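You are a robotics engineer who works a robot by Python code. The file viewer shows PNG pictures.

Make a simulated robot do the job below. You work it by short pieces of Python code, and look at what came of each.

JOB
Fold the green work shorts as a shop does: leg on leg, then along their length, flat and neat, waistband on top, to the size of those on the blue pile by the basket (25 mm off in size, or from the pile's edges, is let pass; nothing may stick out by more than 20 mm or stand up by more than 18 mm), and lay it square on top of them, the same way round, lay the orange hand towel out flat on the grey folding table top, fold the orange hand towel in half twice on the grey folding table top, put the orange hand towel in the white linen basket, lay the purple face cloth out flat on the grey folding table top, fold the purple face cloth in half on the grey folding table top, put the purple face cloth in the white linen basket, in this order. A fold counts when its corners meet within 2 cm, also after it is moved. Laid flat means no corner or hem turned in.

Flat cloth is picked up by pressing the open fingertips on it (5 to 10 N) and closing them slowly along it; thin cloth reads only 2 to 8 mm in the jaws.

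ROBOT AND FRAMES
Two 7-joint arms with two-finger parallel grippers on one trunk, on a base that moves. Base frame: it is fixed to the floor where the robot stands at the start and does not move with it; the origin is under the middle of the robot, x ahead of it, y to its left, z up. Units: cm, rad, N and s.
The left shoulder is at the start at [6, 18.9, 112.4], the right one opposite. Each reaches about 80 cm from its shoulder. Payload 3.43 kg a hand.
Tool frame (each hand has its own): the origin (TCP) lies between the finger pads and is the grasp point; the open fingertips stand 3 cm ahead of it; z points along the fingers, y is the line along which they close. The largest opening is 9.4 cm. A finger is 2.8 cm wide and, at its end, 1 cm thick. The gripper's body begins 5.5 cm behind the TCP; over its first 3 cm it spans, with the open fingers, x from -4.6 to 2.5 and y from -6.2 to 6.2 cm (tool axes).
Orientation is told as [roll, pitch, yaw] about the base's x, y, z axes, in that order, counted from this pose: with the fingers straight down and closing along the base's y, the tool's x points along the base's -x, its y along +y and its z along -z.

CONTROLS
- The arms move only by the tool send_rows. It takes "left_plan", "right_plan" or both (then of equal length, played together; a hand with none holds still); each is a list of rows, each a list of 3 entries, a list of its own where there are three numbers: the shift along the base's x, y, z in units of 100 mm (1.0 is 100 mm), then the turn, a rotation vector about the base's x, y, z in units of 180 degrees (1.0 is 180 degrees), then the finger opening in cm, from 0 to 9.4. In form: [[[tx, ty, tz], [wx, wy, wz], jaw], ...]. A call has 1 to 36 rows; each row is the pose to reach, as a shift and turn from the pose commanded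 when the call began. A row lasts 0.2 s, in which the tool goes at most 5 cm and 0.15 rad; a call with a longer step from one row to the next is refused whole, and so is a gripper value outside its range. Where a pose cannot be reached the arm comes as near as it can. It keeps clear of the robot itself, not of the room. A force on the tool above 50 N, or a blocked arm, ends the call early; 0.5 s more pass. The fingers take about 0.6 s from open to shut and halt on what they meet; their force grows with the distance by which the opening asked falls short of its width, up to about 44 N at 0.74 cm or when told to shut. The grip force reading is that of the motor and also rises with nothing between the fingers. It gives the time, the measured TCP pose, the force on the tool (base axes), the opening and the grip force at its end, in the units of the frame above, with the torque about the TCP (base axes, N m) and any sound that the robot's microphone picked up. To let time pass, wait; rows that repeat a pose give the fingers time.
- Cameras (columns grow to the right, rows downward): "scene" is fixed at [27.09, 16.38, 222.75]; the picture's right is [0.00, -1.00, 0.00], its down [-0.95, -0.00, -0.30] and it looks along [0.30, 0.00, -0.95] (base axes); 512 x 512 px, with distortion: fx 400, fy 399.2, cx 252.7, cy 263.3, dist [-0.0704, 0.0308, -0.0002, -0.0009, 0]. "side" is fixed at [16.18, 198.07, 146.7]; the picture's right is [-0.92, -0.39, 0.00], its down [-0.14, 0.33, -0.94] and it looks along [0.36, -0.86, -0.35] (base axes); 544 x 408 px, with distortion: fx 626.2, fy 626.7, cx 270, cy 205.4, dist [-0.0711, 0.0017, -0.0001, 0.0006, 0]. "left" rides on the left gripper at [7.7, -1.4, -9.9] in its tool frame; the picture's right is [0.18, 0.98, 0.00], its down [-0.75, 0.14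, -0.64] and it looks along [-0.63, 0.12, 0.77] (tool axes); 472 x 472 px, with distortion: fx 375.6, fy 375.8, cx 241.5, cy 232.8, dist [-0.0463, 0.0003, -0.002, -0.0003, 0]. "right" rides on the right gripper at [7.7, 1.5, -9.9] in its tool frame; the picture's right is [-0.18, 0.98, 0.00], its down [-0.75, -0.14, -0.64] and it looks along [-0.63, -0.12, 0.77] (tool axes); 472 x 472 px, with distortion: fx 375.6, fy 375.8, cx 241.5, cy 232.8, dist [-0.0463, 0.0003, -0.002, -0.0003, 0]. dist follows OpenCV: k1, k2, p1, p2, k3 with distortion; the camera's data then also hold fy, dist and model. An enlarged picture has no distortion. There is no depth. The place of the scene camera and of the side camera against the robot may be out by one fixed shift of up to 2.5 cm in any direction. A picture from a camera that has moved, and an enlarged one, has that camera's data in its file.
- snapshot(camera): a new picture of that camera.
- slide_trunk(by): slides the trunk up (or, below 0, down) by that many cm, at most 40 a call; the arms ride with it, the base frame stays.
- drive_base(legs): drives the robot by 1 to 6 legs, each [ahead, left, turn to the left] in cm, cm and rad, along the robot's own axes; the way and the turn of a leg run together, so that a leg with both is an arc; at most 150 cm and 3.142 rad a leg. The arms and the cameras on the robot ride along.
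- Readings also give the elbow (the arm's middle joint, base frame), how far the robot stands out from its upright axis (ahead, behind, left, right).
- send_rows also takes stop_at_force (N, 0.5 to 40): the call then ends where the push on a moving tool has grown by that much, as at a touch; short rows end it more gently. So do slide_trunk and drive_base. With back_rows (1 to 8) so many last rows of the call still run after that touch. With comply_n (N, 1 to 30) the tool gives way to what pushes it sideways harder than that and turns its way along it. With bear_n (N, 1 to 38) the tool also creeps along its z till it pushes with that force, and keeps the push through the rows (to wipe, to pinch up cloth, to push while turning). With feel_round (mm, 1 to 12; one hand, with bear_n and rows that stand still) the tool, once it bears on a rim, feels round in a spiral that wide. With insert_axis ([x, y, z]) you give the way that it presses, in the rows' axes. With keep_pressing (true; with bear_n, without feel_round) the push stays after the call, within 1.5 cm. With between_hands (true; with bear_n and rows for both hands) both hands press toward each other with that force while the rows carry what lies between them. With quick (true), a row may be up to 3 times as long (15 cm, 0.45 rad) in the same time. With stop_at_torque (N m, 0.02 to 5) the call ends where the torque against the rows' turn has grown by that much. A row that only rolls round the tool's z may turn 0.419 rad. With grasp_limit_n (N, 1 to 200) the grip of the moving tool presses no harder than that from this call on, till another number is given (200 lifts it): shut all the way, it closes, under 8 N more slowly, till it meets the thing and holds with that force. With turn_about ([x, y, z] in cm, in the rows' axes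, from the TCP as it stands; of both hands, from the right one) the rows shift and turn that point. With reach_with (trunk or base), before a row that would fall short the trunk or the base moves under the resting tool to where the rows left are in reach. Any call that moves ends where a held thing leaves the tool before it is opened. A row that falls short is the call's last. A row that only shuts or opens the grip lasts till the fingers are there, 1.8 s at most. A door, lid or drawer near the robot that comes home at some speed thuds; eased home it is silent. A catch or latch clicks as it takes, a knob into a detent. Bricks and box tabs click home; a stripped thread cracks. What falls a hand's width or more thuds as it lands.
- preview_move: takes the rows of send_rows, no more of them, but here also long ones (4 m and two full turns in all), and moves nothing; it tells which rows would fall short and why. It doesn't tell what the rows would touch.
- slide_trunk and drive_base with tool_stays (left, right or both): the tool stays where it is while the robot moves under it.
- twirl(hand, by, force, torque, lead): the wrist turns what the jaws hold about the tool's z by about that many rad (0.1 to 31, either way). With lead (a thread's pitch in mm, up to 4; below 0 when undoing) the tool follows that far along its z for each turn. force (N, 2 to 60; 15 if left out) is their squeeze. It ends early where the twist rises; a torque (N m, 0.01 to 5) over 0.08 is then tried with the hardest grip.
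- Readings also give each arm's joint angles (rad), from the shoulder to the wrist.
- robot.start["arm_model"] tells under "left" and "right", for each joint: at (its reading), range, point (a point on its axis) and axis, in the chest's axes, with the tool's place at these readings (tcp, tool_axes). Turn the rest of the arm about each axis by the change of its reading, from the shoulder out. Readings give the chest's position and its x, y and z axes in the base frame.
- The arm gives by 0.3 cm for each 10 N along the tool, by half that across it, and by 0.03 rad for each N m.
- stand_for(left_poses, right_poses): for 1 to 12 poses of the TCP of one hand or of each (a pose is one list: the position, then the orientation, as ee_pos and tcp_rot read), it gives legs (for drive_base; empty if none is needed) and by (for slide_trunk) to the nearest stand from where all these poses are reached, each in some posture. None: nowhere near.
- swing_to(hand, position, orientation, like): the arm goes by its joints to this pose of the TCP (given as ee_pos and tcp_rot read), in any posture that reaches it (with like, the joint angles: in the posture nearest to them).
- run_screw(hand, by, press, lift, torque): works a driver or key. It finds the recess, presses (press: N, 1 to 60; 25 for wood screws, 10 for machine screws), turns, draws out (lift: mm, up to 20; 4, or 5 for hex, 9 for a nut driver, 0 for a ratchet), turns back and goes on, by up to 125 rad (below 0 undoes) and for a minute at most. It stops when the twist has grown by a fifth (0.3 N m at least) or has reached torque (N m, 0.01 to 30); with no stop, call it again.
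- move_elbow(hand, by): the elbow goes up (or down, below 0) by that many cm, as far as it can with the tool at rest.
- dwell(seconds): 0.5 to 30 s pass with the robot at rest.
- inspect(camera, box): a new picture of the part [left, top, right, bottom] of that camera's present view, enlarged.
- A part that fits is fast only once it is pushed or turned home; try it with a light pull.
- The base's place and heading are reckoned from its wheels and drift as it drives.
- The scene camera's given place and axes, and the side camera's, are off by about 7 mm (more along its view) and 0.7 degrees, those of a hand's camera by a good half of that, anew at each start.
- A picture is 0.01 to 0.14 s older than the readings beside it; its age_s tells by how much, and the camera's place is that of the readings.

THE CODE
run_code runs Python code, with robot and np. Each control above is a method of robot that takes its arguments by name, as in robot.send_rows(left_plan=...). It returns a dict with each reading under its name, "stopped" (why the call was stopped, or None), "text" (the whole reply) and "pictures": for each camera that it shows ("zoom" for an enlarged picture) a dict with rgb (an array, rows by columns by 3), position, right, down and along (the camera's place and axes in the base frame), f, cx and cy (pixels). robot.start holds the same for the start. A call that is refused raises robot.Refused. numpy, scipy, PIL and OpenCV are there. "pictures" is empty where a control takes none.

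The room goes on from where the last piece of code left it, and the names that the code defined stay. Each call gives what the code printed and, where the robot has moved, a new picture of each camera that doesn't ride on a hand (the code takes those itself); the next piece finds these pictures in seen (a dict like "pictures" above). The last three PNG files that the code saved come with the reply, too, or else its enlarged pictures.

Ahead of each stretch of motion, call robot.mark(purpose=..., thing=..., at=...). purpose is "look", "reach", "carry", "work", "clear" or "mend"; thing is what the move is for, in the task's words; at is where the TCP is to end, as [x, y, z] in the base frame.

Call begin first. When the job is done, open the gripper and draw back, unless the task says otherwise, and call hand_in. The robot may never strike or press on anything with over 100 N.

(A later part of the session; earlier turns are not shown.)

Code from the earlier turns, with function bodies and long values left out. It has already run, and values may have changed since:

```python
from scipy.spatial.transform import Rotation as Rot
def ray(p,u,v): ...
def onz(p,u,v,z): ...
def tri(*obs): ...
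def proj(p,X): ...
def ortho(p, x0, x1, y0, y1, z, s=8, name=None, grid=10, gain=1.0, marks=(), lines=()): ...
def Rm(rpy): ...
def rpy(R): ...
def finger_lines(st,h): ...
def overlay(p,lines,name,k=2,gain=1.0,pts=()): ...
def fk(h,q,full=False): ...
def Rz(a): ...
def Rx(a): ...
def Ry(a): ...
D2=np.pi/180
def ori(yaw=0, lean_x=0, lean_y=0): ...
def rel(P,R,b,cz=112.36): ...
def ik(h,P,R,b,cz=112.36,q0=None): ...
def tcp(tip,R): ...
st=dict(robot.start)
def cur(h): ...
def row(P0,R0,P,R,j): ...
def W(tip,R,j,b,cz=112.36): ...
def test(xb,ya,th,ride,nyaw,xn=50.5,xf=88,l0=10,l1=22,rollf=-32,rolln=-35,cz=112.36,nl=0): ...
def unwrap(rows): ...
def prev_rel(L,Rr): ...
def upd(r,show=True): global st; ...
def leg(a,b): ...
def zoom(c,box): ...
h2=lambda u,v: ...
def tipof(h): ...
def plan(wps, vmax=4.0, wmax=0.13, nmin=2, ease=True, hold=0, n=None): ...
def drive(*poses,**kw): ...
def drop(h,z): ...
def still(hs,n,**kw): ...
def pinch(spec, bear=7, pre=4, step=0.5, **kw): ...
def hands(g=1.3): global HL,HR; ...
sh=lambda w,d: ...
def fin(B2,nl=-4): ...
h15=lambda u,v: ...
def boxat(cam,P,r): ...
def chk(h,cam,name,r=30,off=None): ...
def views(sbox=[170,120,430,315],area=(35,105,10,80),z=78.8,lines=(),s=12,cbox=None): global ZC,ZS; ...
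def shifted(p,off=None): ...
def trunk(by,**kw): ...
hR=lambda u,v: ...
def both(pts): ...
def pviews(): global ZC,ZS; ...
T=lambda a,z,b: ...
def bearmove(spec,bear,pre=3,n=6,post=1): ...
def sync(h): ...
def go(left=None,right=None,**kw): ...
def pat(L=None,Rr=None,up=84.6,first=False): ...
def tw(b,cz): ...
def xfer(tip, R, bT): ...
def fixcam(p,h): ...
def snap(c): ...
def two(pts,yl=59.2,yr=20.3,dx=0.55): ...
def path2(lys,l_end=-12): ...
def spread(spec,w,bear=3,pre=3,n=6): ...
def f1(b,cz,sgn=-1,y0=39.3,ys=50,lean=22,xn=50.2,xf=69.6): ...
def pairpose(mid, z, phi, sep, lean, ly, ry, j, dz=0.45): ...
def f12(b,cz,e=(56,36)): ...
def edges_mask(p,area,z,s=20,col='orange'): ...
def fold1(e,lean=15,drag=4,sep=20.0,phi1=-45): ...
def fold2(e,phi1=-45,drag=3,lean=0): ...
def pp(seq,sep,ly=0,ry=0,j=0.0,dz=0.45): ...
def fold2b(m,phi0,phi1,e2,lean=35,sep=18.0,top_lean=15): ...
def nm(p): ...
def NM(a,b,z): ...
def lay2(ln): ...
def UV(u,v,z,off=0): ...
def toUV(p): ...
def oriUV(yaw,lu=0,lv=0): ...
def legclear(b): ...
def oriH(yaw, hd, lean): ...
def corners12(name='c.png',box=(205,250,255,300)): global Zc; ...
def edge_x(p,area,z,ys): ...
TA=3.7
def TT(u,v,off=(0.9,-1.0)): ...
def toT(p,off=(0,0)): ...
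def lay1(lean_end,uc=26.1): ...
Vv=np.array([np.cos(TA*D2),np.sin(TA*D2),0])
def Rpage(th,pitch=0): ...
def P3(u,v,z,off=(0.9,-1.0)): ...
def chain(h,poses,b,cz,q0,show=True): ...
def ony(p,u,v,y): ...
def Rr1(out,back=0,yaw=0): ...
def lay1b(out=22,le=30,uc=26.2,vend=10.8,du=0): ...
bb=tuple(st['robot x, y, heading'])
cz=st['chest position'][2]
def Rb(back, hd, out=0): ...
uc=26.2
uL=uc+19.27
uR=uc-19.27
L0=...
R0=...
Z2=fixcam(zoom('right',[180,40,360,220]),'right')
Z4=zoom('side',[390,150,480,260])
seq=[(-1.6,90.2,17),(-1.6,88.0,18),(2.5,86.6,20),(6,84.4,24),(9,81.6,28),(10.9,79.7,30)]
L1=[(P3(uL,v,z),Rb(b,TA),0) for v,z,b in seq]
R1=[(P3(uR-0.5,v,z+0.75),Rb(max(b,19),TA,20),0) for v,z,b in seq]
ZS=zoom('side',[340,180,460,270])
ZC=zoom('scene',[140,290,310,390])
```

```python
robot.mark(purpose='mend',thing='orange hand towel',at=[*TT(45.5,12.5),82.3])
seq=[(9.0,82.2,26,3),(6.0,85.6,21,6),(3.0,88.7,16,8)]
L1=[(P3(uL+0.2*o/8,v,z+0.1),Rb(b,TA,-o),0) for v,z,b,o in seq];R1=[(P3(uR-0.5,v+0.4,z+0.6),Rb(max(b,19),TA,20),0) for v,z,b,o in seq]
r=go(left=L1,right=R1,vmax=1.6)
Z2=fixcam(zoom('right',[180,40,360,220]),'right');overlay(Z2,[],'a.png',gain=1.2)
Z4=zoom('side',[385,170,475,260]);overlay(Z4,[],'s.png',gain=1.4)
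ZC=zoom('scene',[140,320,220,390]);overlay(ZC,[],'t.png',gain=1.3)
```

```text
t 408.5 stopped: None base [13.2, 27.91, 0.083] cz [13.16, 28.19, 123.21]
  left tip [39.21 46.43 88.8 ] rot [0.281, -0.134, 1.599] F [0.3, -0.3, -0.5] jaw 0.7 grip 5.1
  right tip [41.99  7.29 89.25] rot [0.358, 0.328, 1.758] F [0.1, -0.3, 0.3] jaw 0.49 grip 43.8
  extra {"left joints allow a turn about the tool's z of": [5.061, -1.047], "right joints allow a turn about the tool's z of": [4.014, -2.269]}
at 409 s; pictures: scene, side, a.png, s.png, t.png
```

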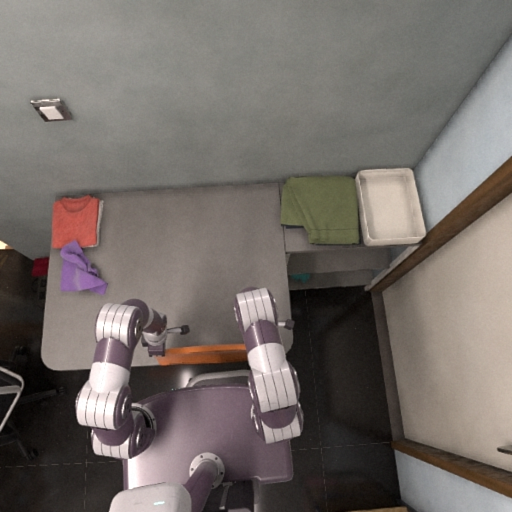

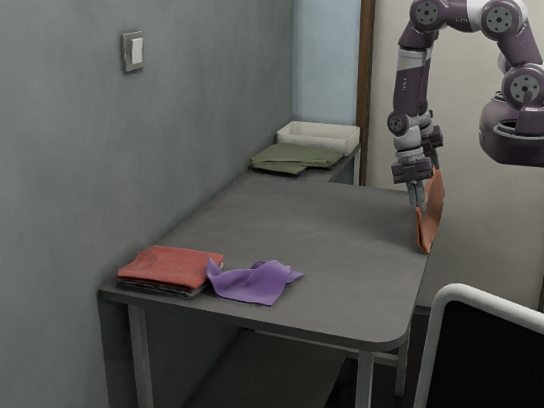

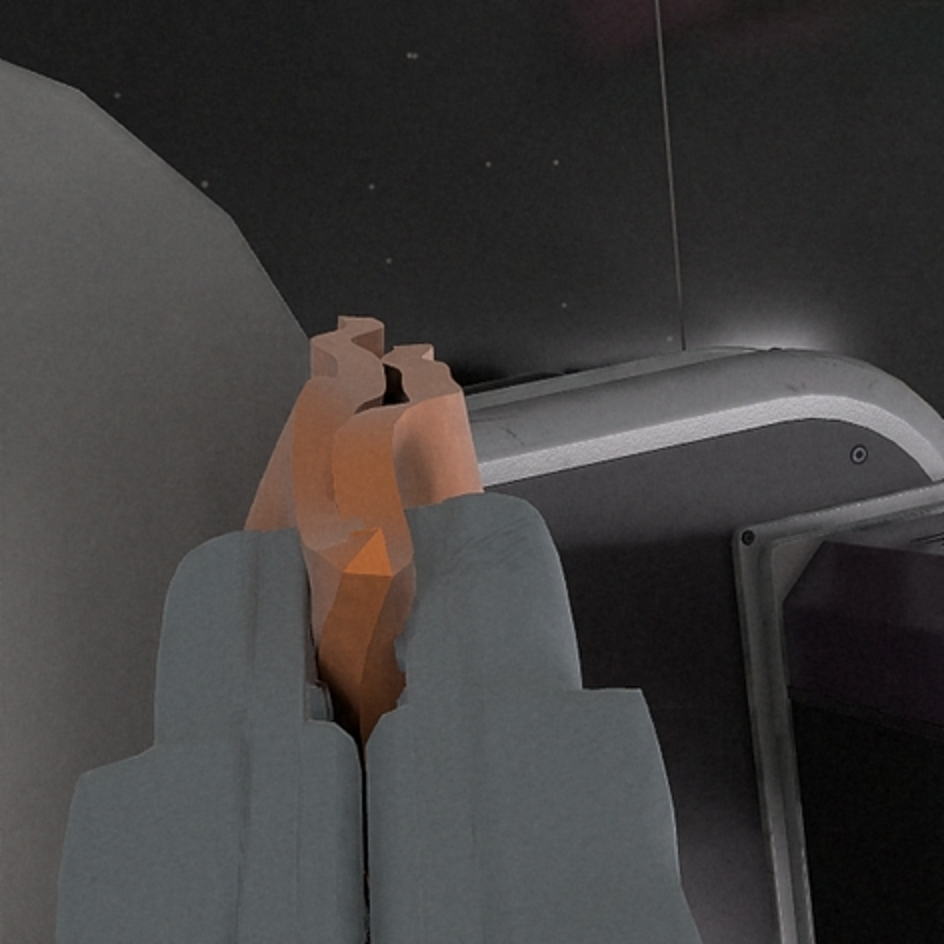

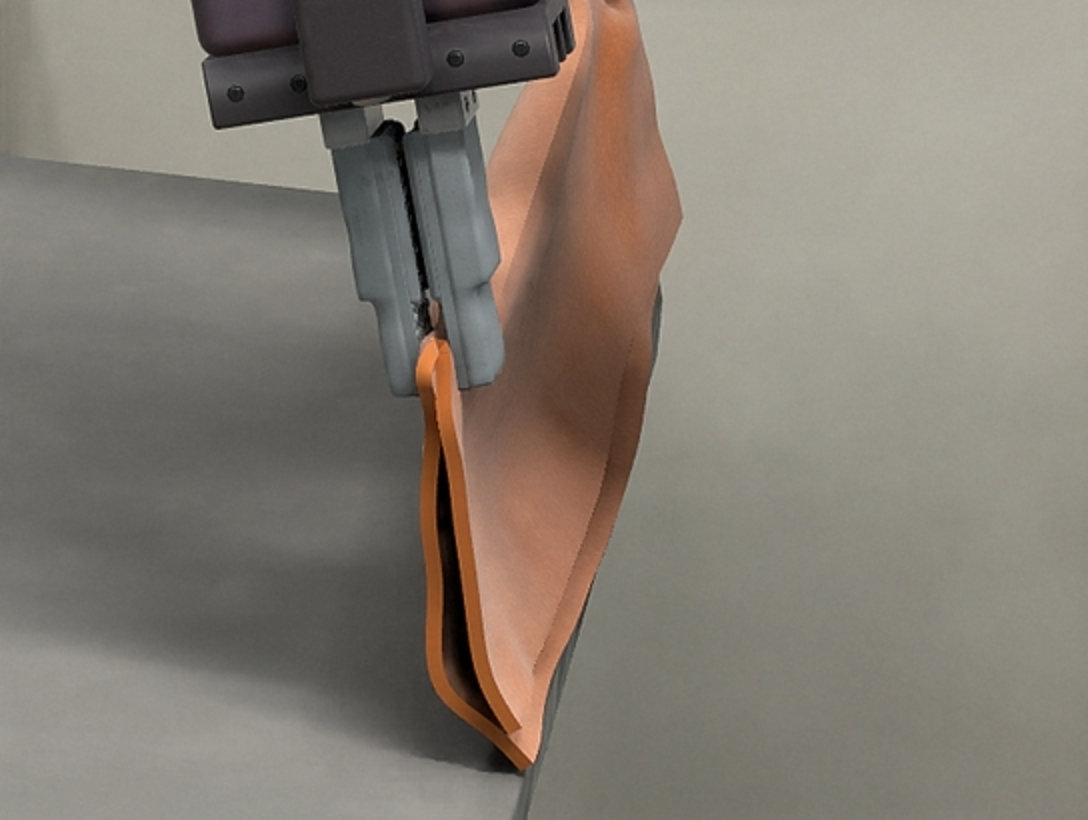

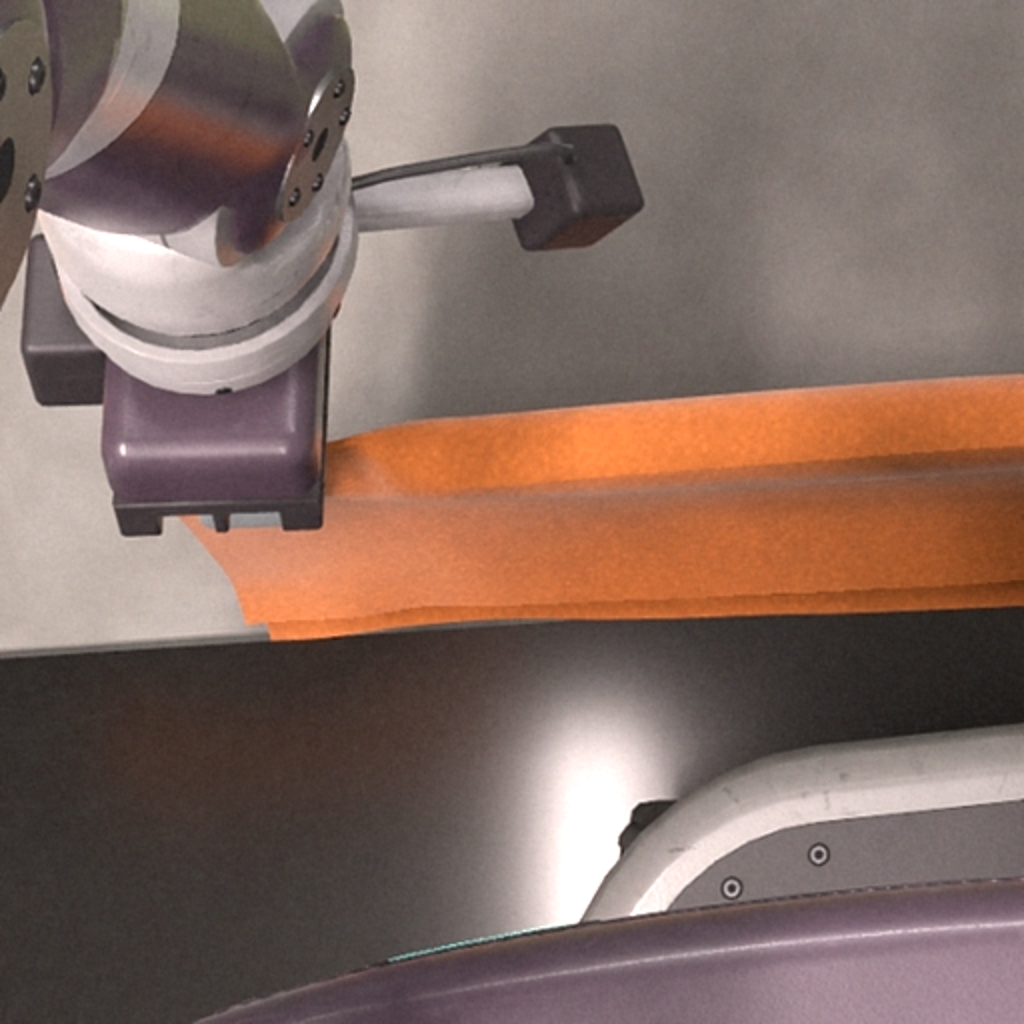

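```python
robot.mark(purpose='work',thing='orange hand towel',at=[*TT(45.5,12.8),82.4])
seq=[(4.7,88.0,17,8),(7.3,85.2,19,7),(9.7,82.0,22,5),(11.3,79.7,24,4)]
L1=[(P3(uL+0.2,v,z),Rb(b,TA,-o),0) for v,z,b,o in seq];R1=[(P3(uR-0.5,v+0.4,z+0.75),Rb(max(b,19),TA,20),0) for v,z,b,o in seq]
r=go(left=L1,right=R1,vmax=1.3)
Z2=fixcam(zoom('right',[220,40,440,260]),'right');overlay(Z2,[],'a.png',gain=1.2)
ZS=zoom('side',[360,180,460,260]);overlay(ZS,[],'s.png',gain=1.4)
ZC=zoom('scene',[140,290,310,390]);ortho(ZC,30,60,-3,55,79.2,s=18,name='t.png',gain=1.25,grid=2)
```

```text
t 412.1 stopped: None base [13.2, 27.91, 0.083] cz [13.24, 28.19, 123.21]
  left tip [47.47 46.99 79.67] rot [0.419, -0.063, 1.608] F [0.3, -0.3, -0.2] jaw 0.7 grip 4.9
  right tip [50.45  7.92 80.45] rot [0.436, 0.319, 1.782] F [0.6, -0.2, 2.7] jaw 0.49 grip 43.5
  extra {"left joints allow a turn about the tool's z of": [4.712, -1.222], "right joints allow a turn about the tool's z of": [4.189, -1.92]}
at 412 s; pictures: scene, side, a.png, s.png, t.png
```

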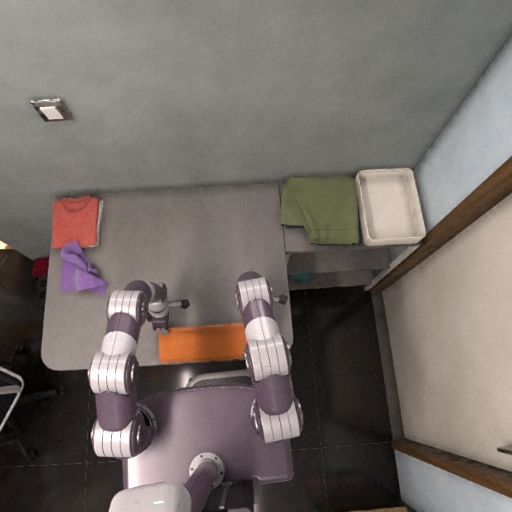

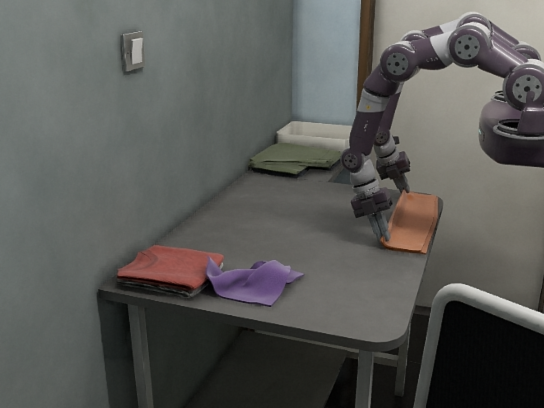

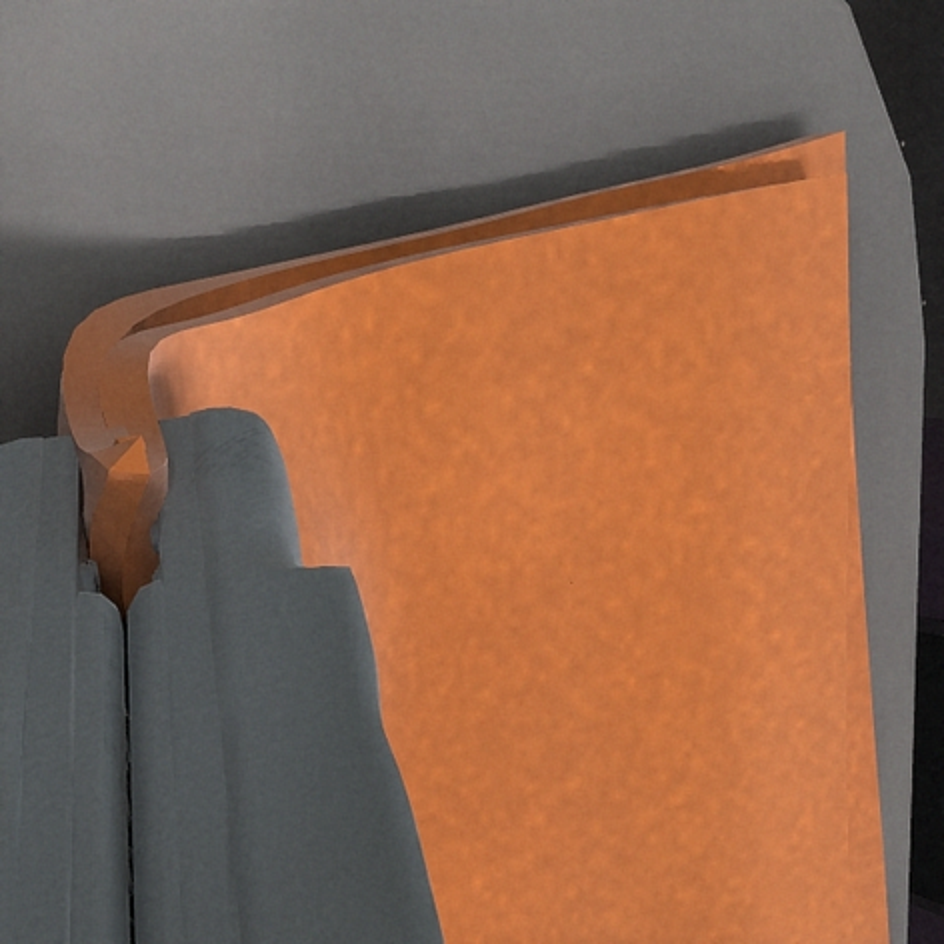

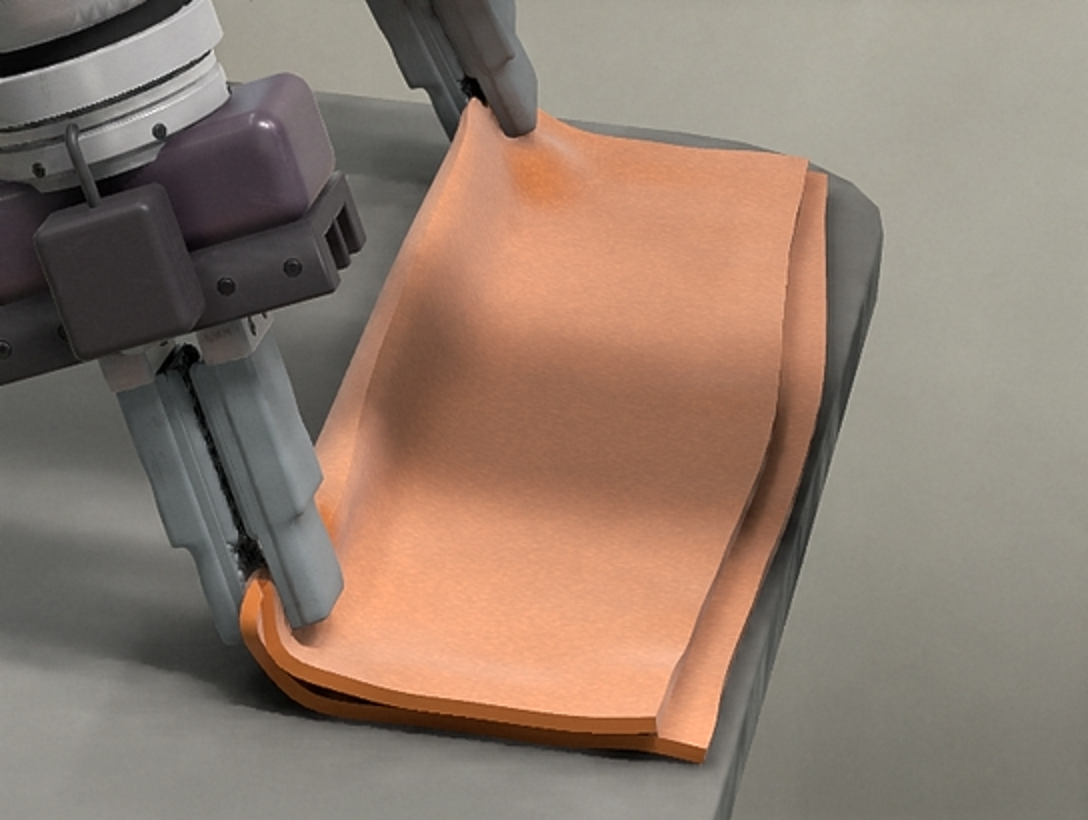

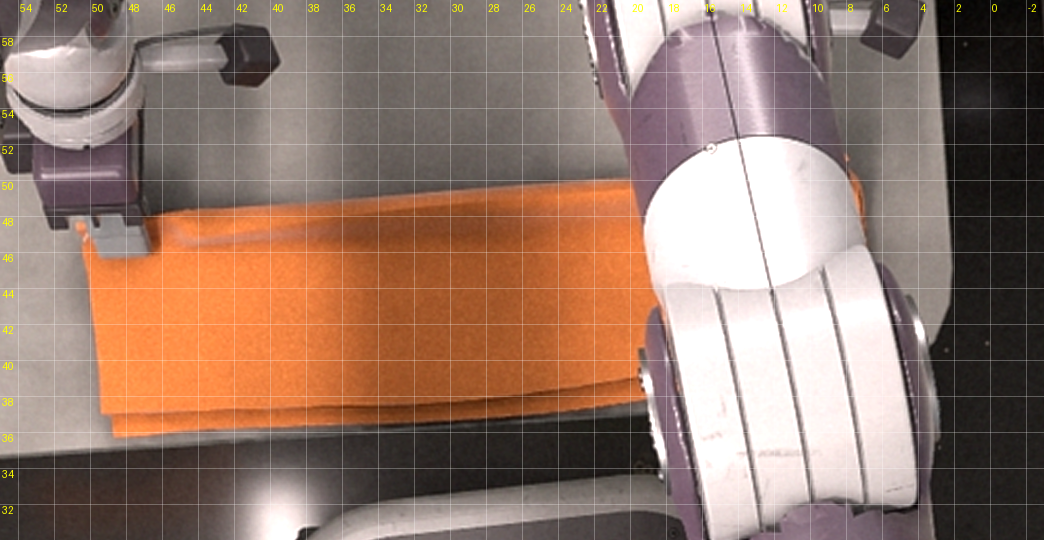

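```python
robot.mark(purpose='mend',thing='orange hand towel',at=[*TT(45.5,11.7),82.4])
seq=[(9.3,82.3,22,5),(6.6,85.7,19,7),(3.9,88.9,16,8),(3.9,88.9,16,8),(4.6,87.6,16,8),(6.6,85.0,17,7),(8.7,81.9,19,5),(10.2,79.7,21,4)]
L1=[(P3(uL+0.2,v,z),Rb(b,TA,-o),0) for v,z,b,o in seq];R1=[(P3(uR-0.5,v+0.5,z+(0.95 if z<80 else 0.6)),Rb(max(b,19),TA,20),0) for v,z,b,o in seq]
r=go(left=L1,right=R1,vmax=1.3)
Z2=fixcam(zoom('right',[220,40,440,260]),'right');overlay(Z2,[],'a.png',gain=1.2)
ZS=zoom('side',[360,180,460,260]);overlay(ZS,[],'s.png',gain=1.4)
ZC=zoom('scene',[140,290,310,390]);ortho(ZC,30,60,-3,55,79.2,s=18,name='t.png',gain=1.25,grid=2)
```

```text
t 416.9 stopped: None base [13.2, 27.91, 0.083] cz [13.24, 28.18, 123.21]
  left tip [46.38 46.91 79.74] rot [0.368, -0.065, 1.613] F [0.0, -0.2, 0.6] jaw 0.7 grip 5.1
  right tip [49.33  7.81 80.62] rot [0.386, 0.326, 1.763] F [0.3, -0.3, 1.2] jaw 0.49 grip 43.9
  extra {"left joints allow a turn about the tool's z of": [4.712, -1.222], "right joints allow a turn about the tool's z of": [4.189, -1.92]}
at 417 s; pictures: scene, side, a.png, s.png, t.png
```

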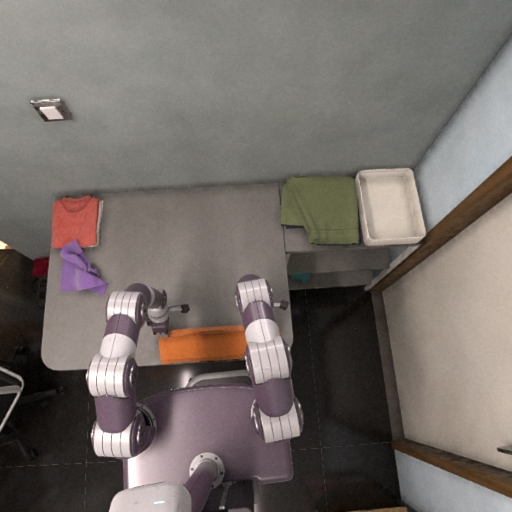

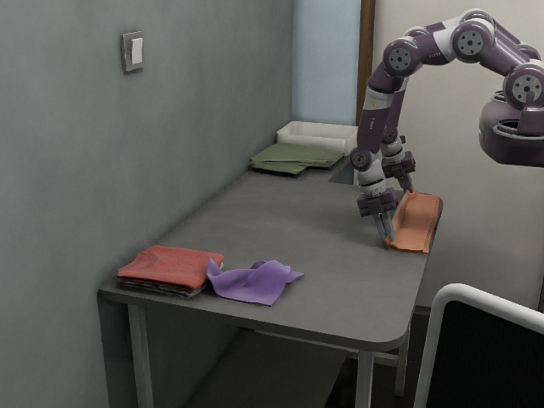

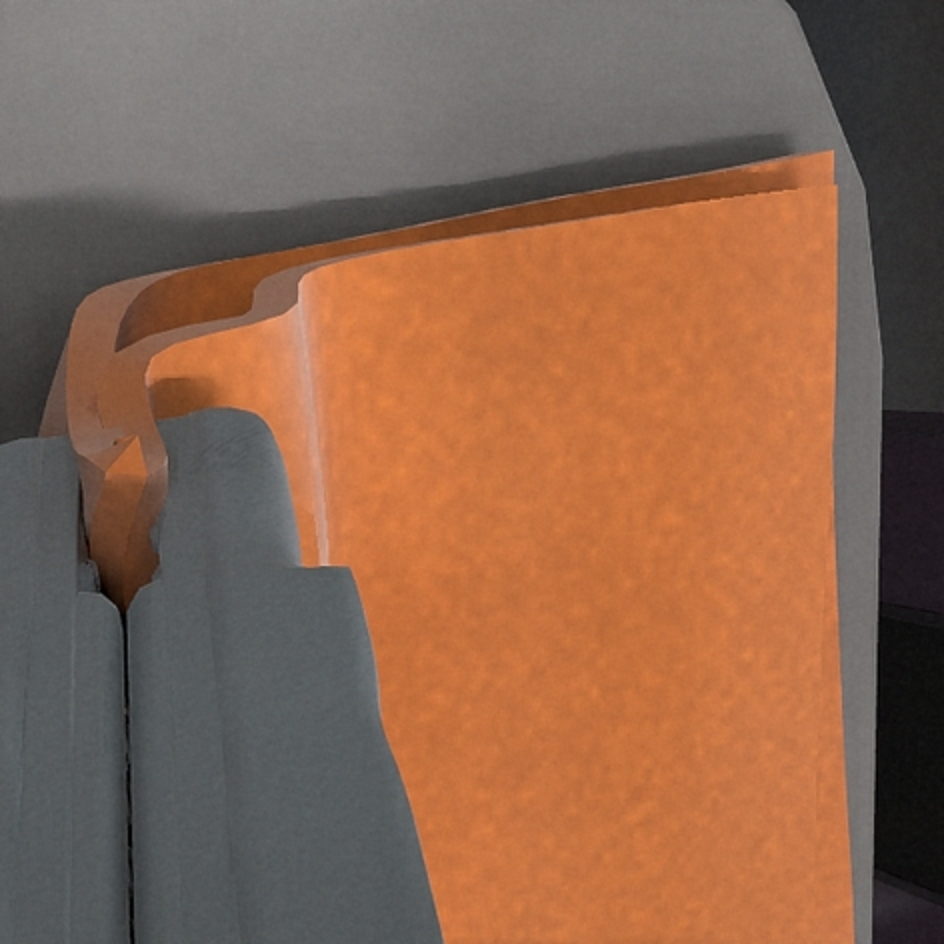

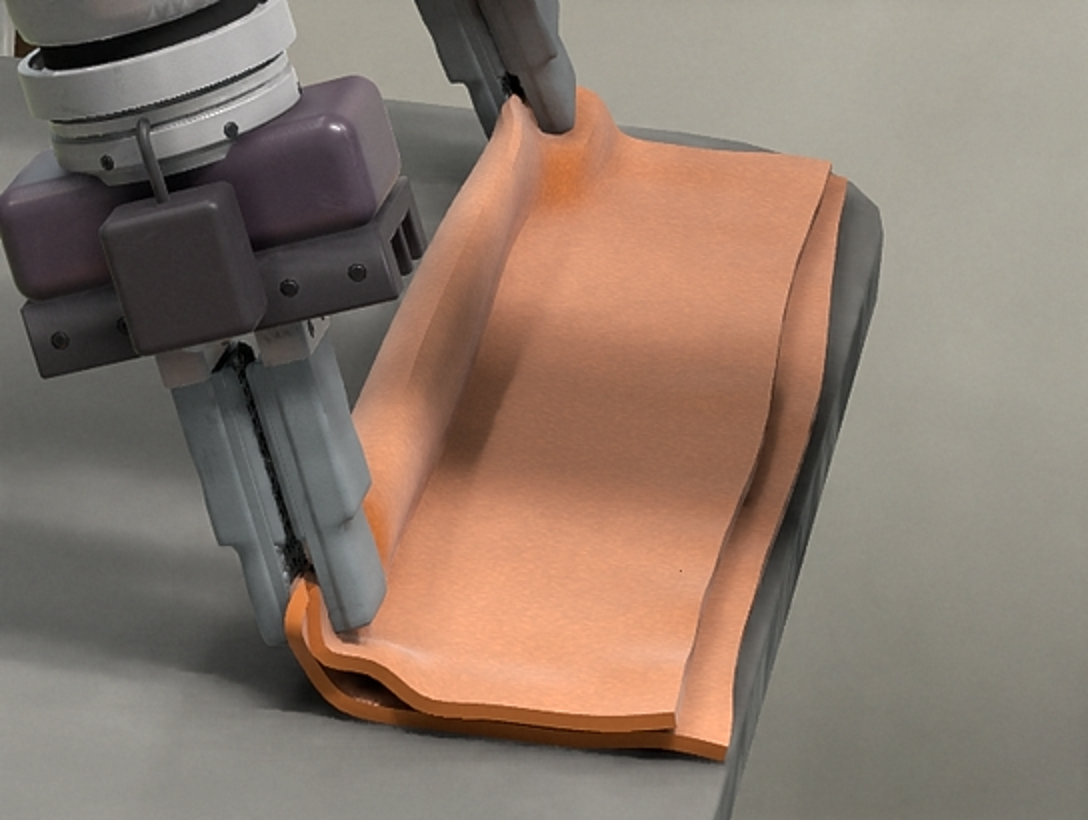

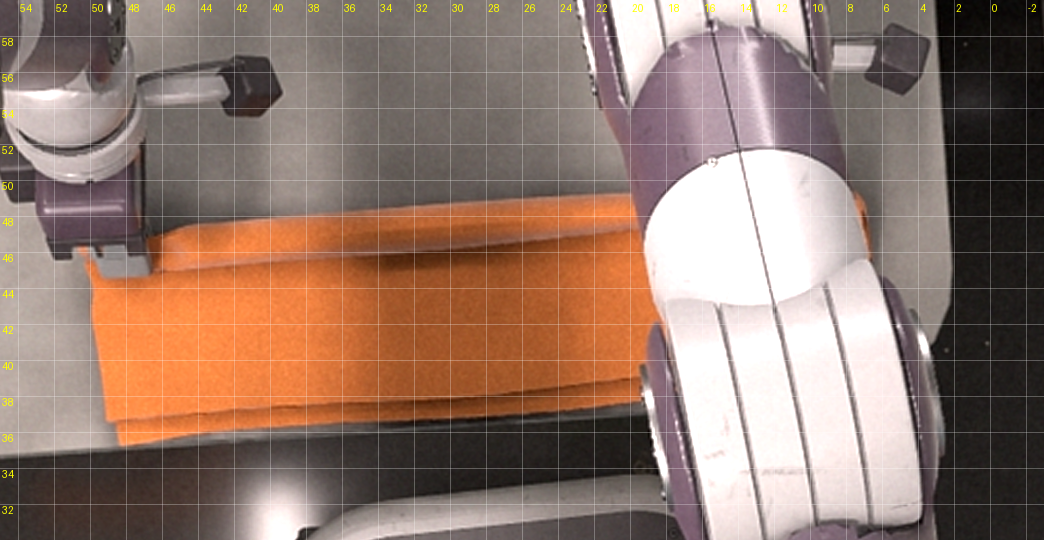

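```python
cB=onz(Z2,836/2,186/2,79.5);cA=onz(Z2,834/2,151/2,79.0)
print('right top',cB,toT(cB,(0.9,-0.9)),'bottom',cA,toT(cA,(0.9,-0.9)))
for uv in[(790,2),(835,95),(864,190),(882,365),(880,600),(872,930)]:
    p=onz(Z2,uv[0]/2,uv[1]/2,78.45);print('table',p,toT(p,(0.9,-0.9)))
print(tri((Z2,836/2,186/2),(ZS,830/2,162/2)))
print('left bottom',toT((35.35,48.9)),'top',toT((36.6,49.5)))
```

```text
right top [40.51  5.19 79.5 ] [4.3  1.59] bottom [40.12  4.81 79.  ] [3.94 1.17]
table [40.3   3.17 78.45] [2.29 1.25]
table [39.65  4.18 78.45] [3.35 0.67]
table [39.19  5.25 78.45] [4.44 0.28]
table [38.82  7.3  78.45] [6.51 0.04]
table [38.7  10.26 78.45] [9.47 0.11]
table [38.58 14.92 78.45] [14.13  0.29]
(array([39.88,  5.13, 79.03]), [0.17, 0.17])
left bottom [47.29  0.1 ] top [47.81  1.39]
at 417 s; pictures: none, as the robot has not moved
```

```python
robot.mark(purpose='carry',thing='orange hand towel',at=[*TT(38.8,11.8),82.5])
r=go(left=[(P3(uL+0.2-7.0,10.6,79.8),Rb(24,TA,-2),0)],right=[(P3(uR-0.5-7.0,10.9,80.95),Rb(24,TA,18),0)],vmax=0.9)
Z2=fixcam(zoom('right',[220,40,440,260]),'right');overlay(Z2,[],'a.png',gain=1.2)
ZS=zoom('side',[365,175,465,255]);overlay(ZS,[],'s.png',gain=1.4)
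ZC=zoom('scene',[160,290,330,390]);ortho(ZC,30,60,-8,50,79.2,s=18,name='t.png',gain=1.25,grid=2)
```

```text
t 419.8 stopped: None base [13.2, 27.91, 0.083] cz [13.25, 28.14, 123.21]
  left tip [47.26 39.97 79.8 ] rot [0.414, -0.035, 1.625] F [0.4, -0.2, -0.1] jaw 0.7 grip 4.8
  right tip [50.03  0.75 80.91] rot [0.435, 0.293, 1.766] F [0.4, -0.2, 0.7] jaw 0.49 grip 43.8
  extra {"left joints allow a turn about the tool's z of": [4.712, -1.222], "right joints allow a turn about the tool's z of": [4.363, -1.745]}
at 420 s; pictures: scene, side, a.png, s.png, t.png
```

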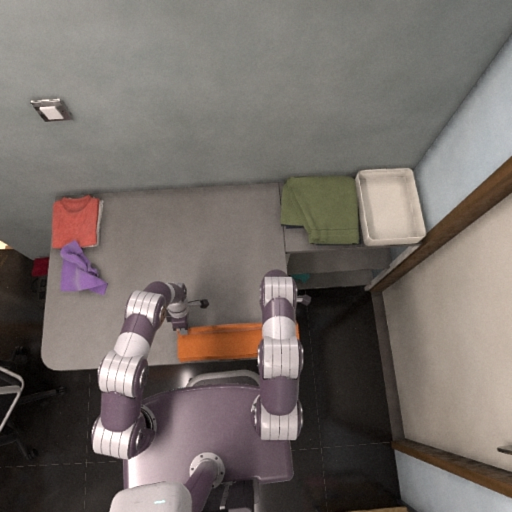

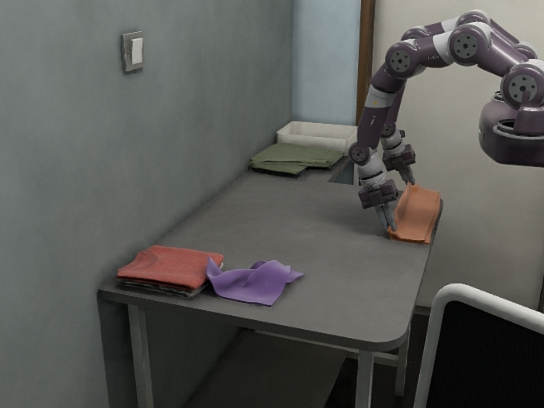

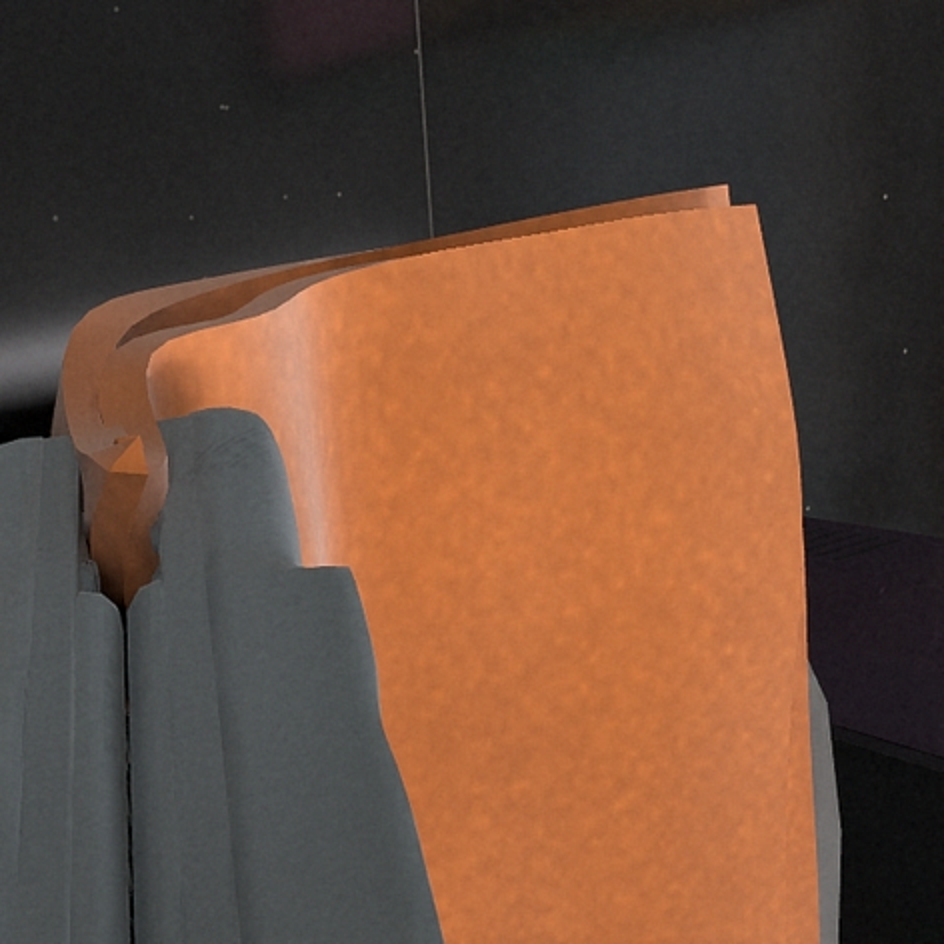

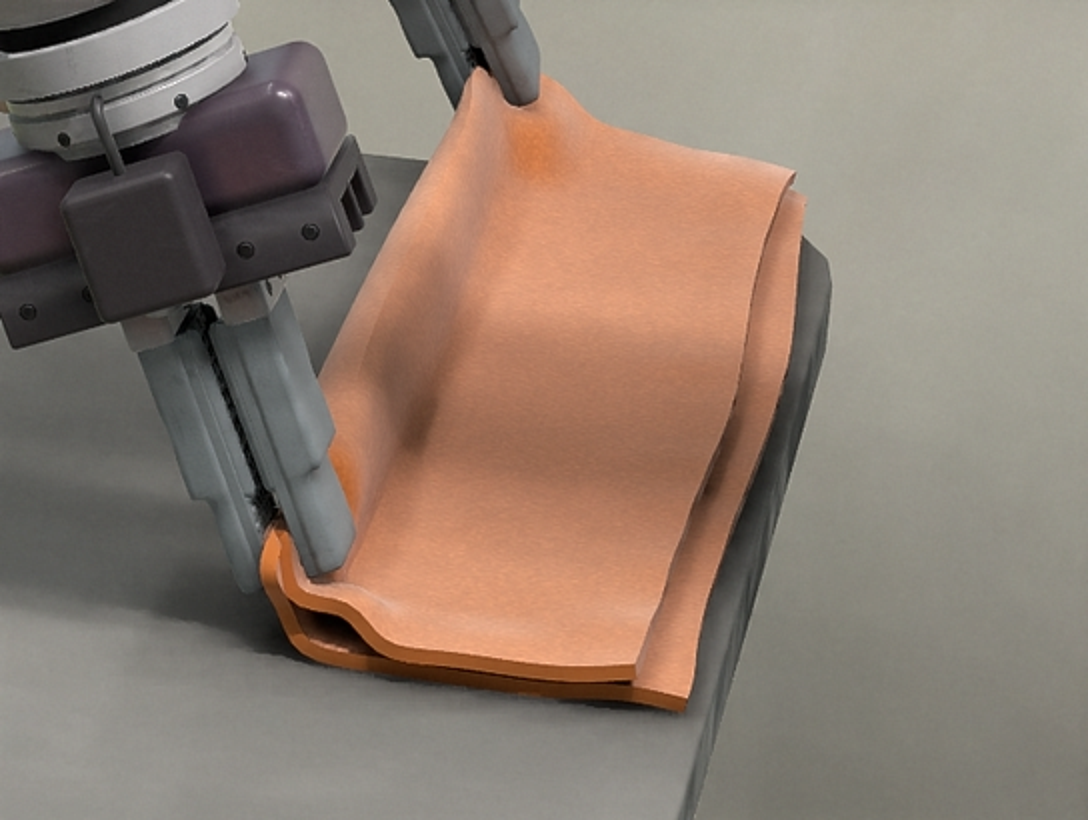

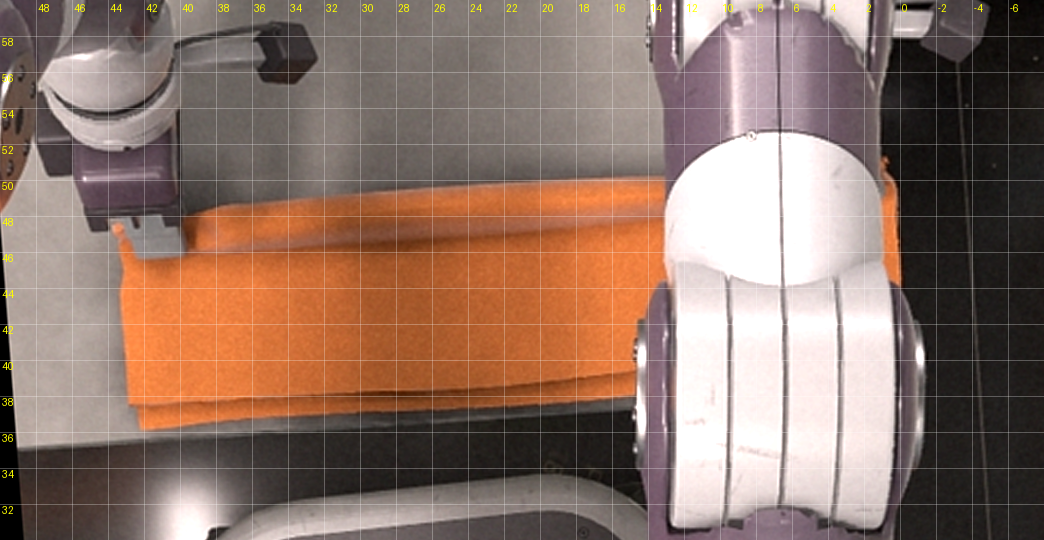

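```python
ul=uL+0.2-7.7;ur=uR-0.5-7.7
robot.mark(purpose='clear',thing='orange hand towel',at=[*TT(ul+3,16),101])
r=go(left=[(P3(ul,10.7,79.8),Rb(25,TA,-2),0)],right=[(P3(ur,11.0,80.95),Rb(25,TA,18),0)],n=2,ease=False)
r=go(left=[(P3(ul,11.6,80.4),Rb(26,TA,-2),3.0),(P3(ul,12.6,81.6),Rb(26,TA,-2),5.5),(P3(ul,14.5,87),Rb(20,TA,0),5.5),(P3(ul+4,17,99),Rb(0,TA,0),5.5)],
     right=[(P3(ur,11.9,81.55),Rb(26,TA,18),3.0),(P3(ur,12.9,82.7),Rb(26,TA,18),5.5),(P3(ur,14.5,88),Rb(18,TA,12),6),(P3(ur-1,15,99),ori(60),7)],vmax=2.2)
ZS=zoom('side',[365,175,465,255]);overlay(ZS,[],'s.png',gain=1.4)
ZC=zoom('scene',[160,290,330,390]);ortho(ZC,30,60,-8,50,79.2,s=18,name='t.png',gain=1.25,grid=2)
hands()
print(st['left_joint angles'],st['right_joint angles'])
```

```text
t 420.8 stopped: None base [13.2, 27.91, 0.083] cz [13.26, 28.15, 123.21]
  left tip [47.39 39.26 79.75] rot [0.437, -0.028, 1.625] F [0.2, -0.2, 0.0] jaw 0.7 grip 4.1
  right tip [50.19  0.07 80.89] rot [0.452, 0.286, 1.77] F [0.3, -0.5, 0.6] jaw 0.49 grip 44.3
  extra {"left joints allow a turn about the tool's z of": [4.712, -1.222], "right joints allow a turn about the tool's z of": [4.363, -1.745]}
t 424.3 stopped: None base [13.2, 27.91, 0.083] cz [13.18, 28.14, 123.21]
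  left tip [53.49 43.63 99.01] rot [0.0, 0.004, 1.637] F [0.3, 0.5, 0.2] jaw 5.51 grip 0.1
  right tip [54.23 -0.65 98.97] rot [0.003, 0.002, 1.049] F [0.3, 0.0, 0.1] jaw 6.99 grip 0.0
  extra {"left joints allow a turn about the tool's z of": [4.712, -1.222], "right joints allow a turn about the tool's z of": [4.363, -1.571]}
[-0.187, 0.316, 0.644, 1.676, 0.007, 0.501, 1.737] [0.384, 0.318, 0.611, 1.738, 0.0, 0.476, -1.349]
at 424 s; pictures: scene, side, s.png, t.png, hands.png
```

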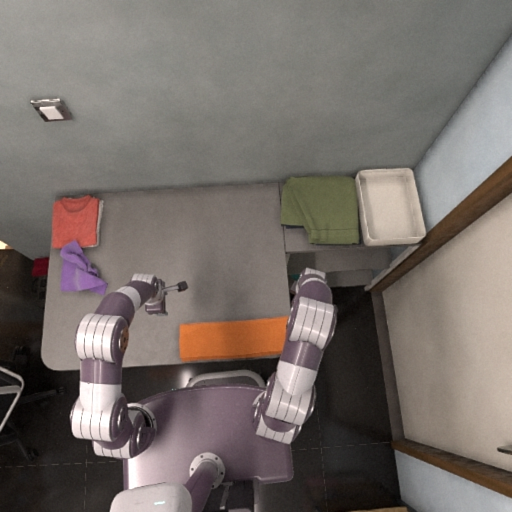

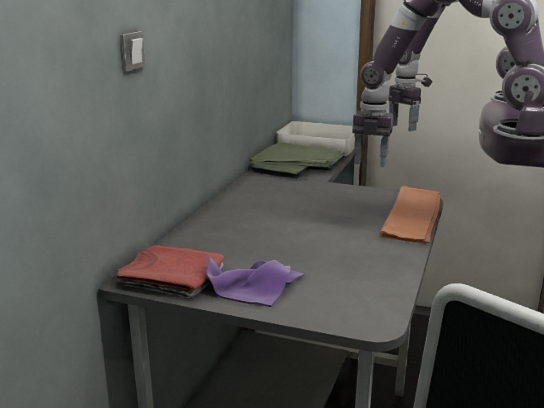

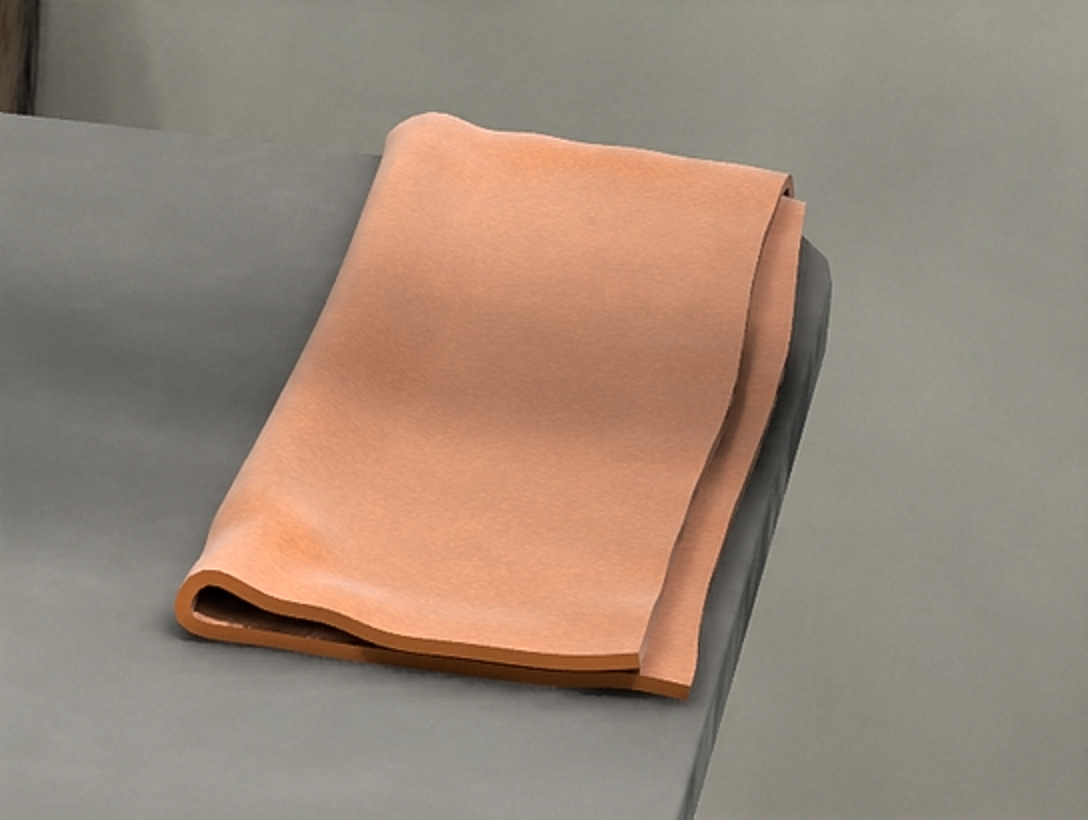

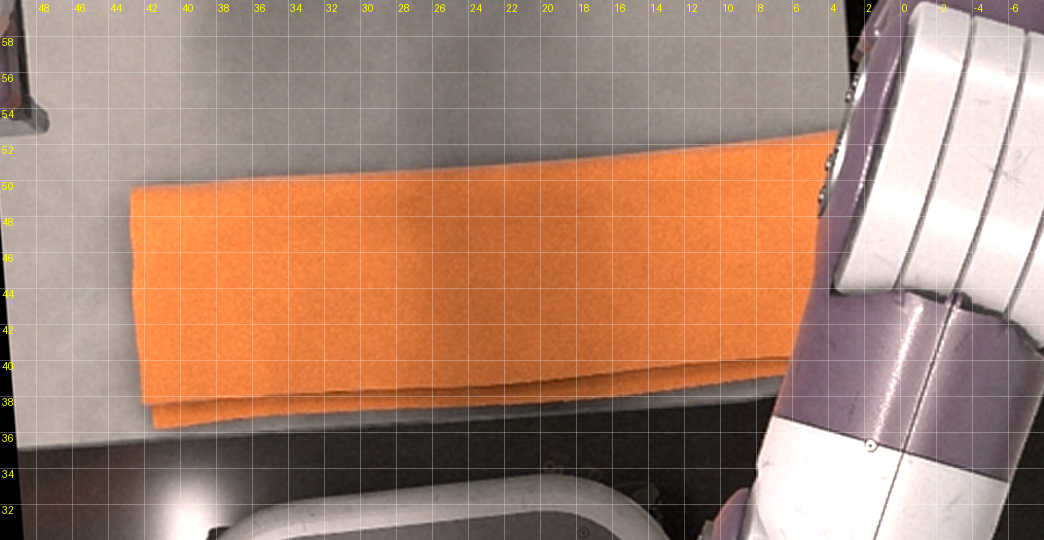

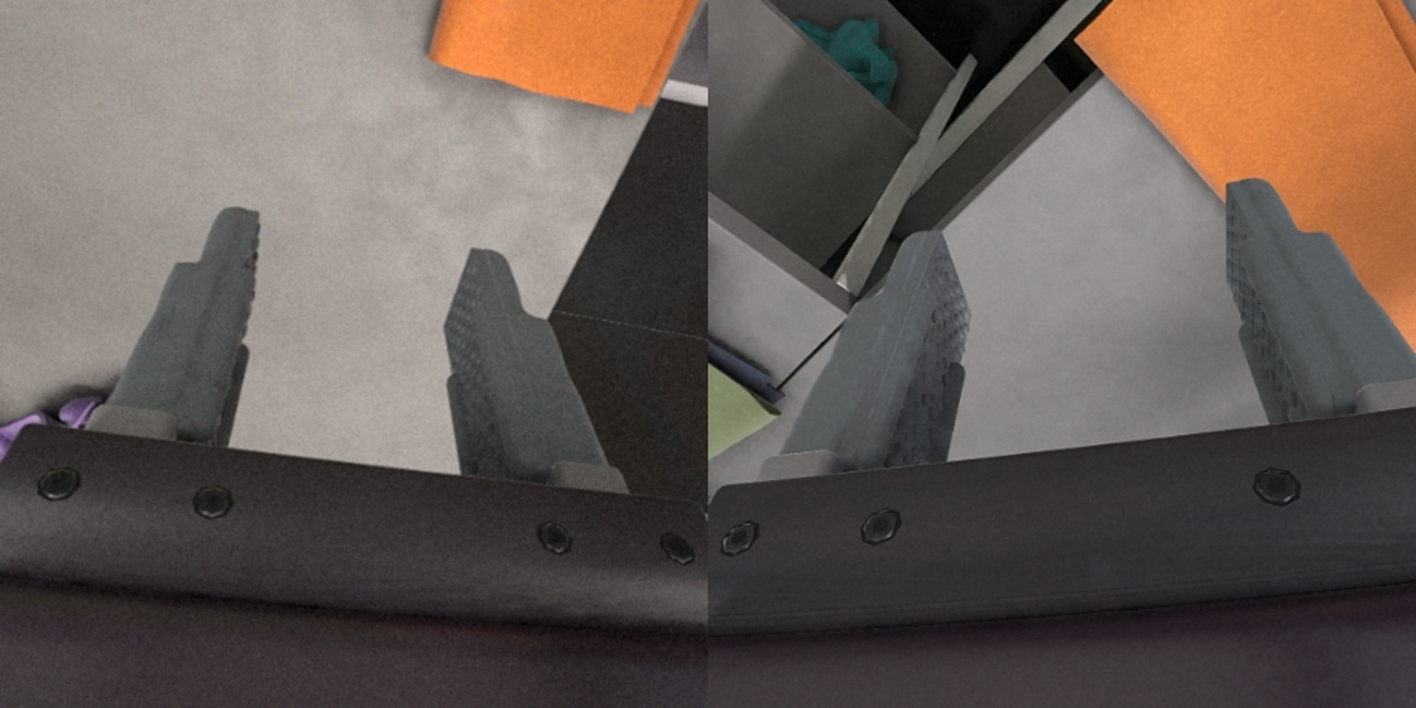

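```python
bN=(-4,35,TA*D2);czN=113.2
def jpath(h,q0,q1,n,b,cz):
    out=[]
    for s in np.linspace(0,1,n+1)[1:]:
        P,R=fk(h,np.array(q0)*(1-s)+np.array(q1)*s);Q=Rz(b[2]);P=Q@P+[b[0],b[1],cz];R=Q@R;out.append((P+3*R[:,2],R))
    return out
qa=st['right_joint angles']
qm,e=ik('right',tcp(P3(3,-3,86),oriH(-30,-12,42)),oriH(-30,-12,42),bN,czN,[0.3,0.7,0.8,1.8,0,-0.5,0.3]);print(qm,e)
qb,e=ik('right',tcp(P3(-1.7,-1.5,78.3),Rpage(0)),Rpage(0),bN,czN,[1,1.3,0.7,1.4,-1,-1.6,1.4]);print(qb,e)
JP=jpath('right',qa,qm,6,bN,czN)+jpath('right',qm,qb,8,bN,czN)
for t,R in JP: print(toT(t,(0.9,-1)),round(t[2],1),R[:,2],R[:,0])
page=[(-1.7,7,78.9,0),(0,7,82,15),(2,7,85,35),(5,7,88.5,50),(9,7,92,65),(13,7,94.5,78),(18,7,96,90),(22,7,95.8,103),(25,7,94.5,115),(29,7,91.5,128),(32,7,88.5,140),(35,7,85.5,152),(37,7,83.5,165),(39.5,7,81.5,180)]
Rr=[W(t,R,7,bN,czN) for t,R in JP]+[W(P3(u,v,z),Rpage(th),0,bN,czN) for u,v,z,th in page]
Lw=[W(P3(63,2,92),ori(60),5.5,bN,czN)]*len(Rr)
print(prev_rel(Lw,Rr)[:900])
```

```text
[ 0.57  0.34  0.86  2.11 -0.25 -0.9   0.25] 2.3418139012899843e-05
[ 1.11  1.38  0.74  1.34 -1.13 -1.71  1.29] 7.02051054482212e-06
[ 3.44 -2.28] 87.0 [ 0.11 -0.05 -0.99] [-0.71 -0.7  -0.04]
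[ 2.41 -2.27] 85.6 [ 0.22 -0.09 -0.97] [-0.85 -0.5  -0.15]
[ 1.9  -2.33] 84.7 [ 0.33 -0.12 -0.94] [-0.91 -0.28 -0.29]
[ 1.88 -2.45] 84.5 [ 0.45 -0.13 -0.89] [-0.89 -0.04 -0.44]
[ 2.28 -2.67] 84.9 [ 0.55 -0.14 -0.82] [-0.8   0.21 -0.57]
[ 3. -3.] 86.0 [ 0.65 -0.14 -0.74] [-0.63  0.45 -0.64]
[ 1.45 -0.79] 84.9 [ 0.73 -0.11 -0.68] [-0.53  0.54 -0.65]
[0.11 0.85] 83.7 [ 0.79 -0.08 -0.61] [-0.43  0.64 -0.64]
[-1.    1.89] 82.6 [ 0.85 -0.05 -0.52] [-0.33  0.73 -0.6 ]
[-1.82  2.33] 81.5 [ 0.9  -0.02 -0.43] [-0.24  0.81 -0.53]
[-2.32  2.18] 80.5 [ 0.94  0.01 -0.34] [-0.16  0.89 -0.43]
[-2.48  1.46] 79.6 [ 0.97  0.03 -0.23] [-0.1   0.95 -0.3 ]
[-2.27  0.21] 78.9 [ 0.99  0.05 -0.12] [-0.07  0.98 -0.16]
[-1.7 -1.5] 78.3 [ 1.    0.06 -0.  ] [-0.06  1.    0.  ]
every row is in reach
at 424 s; pictures: scene, side
```

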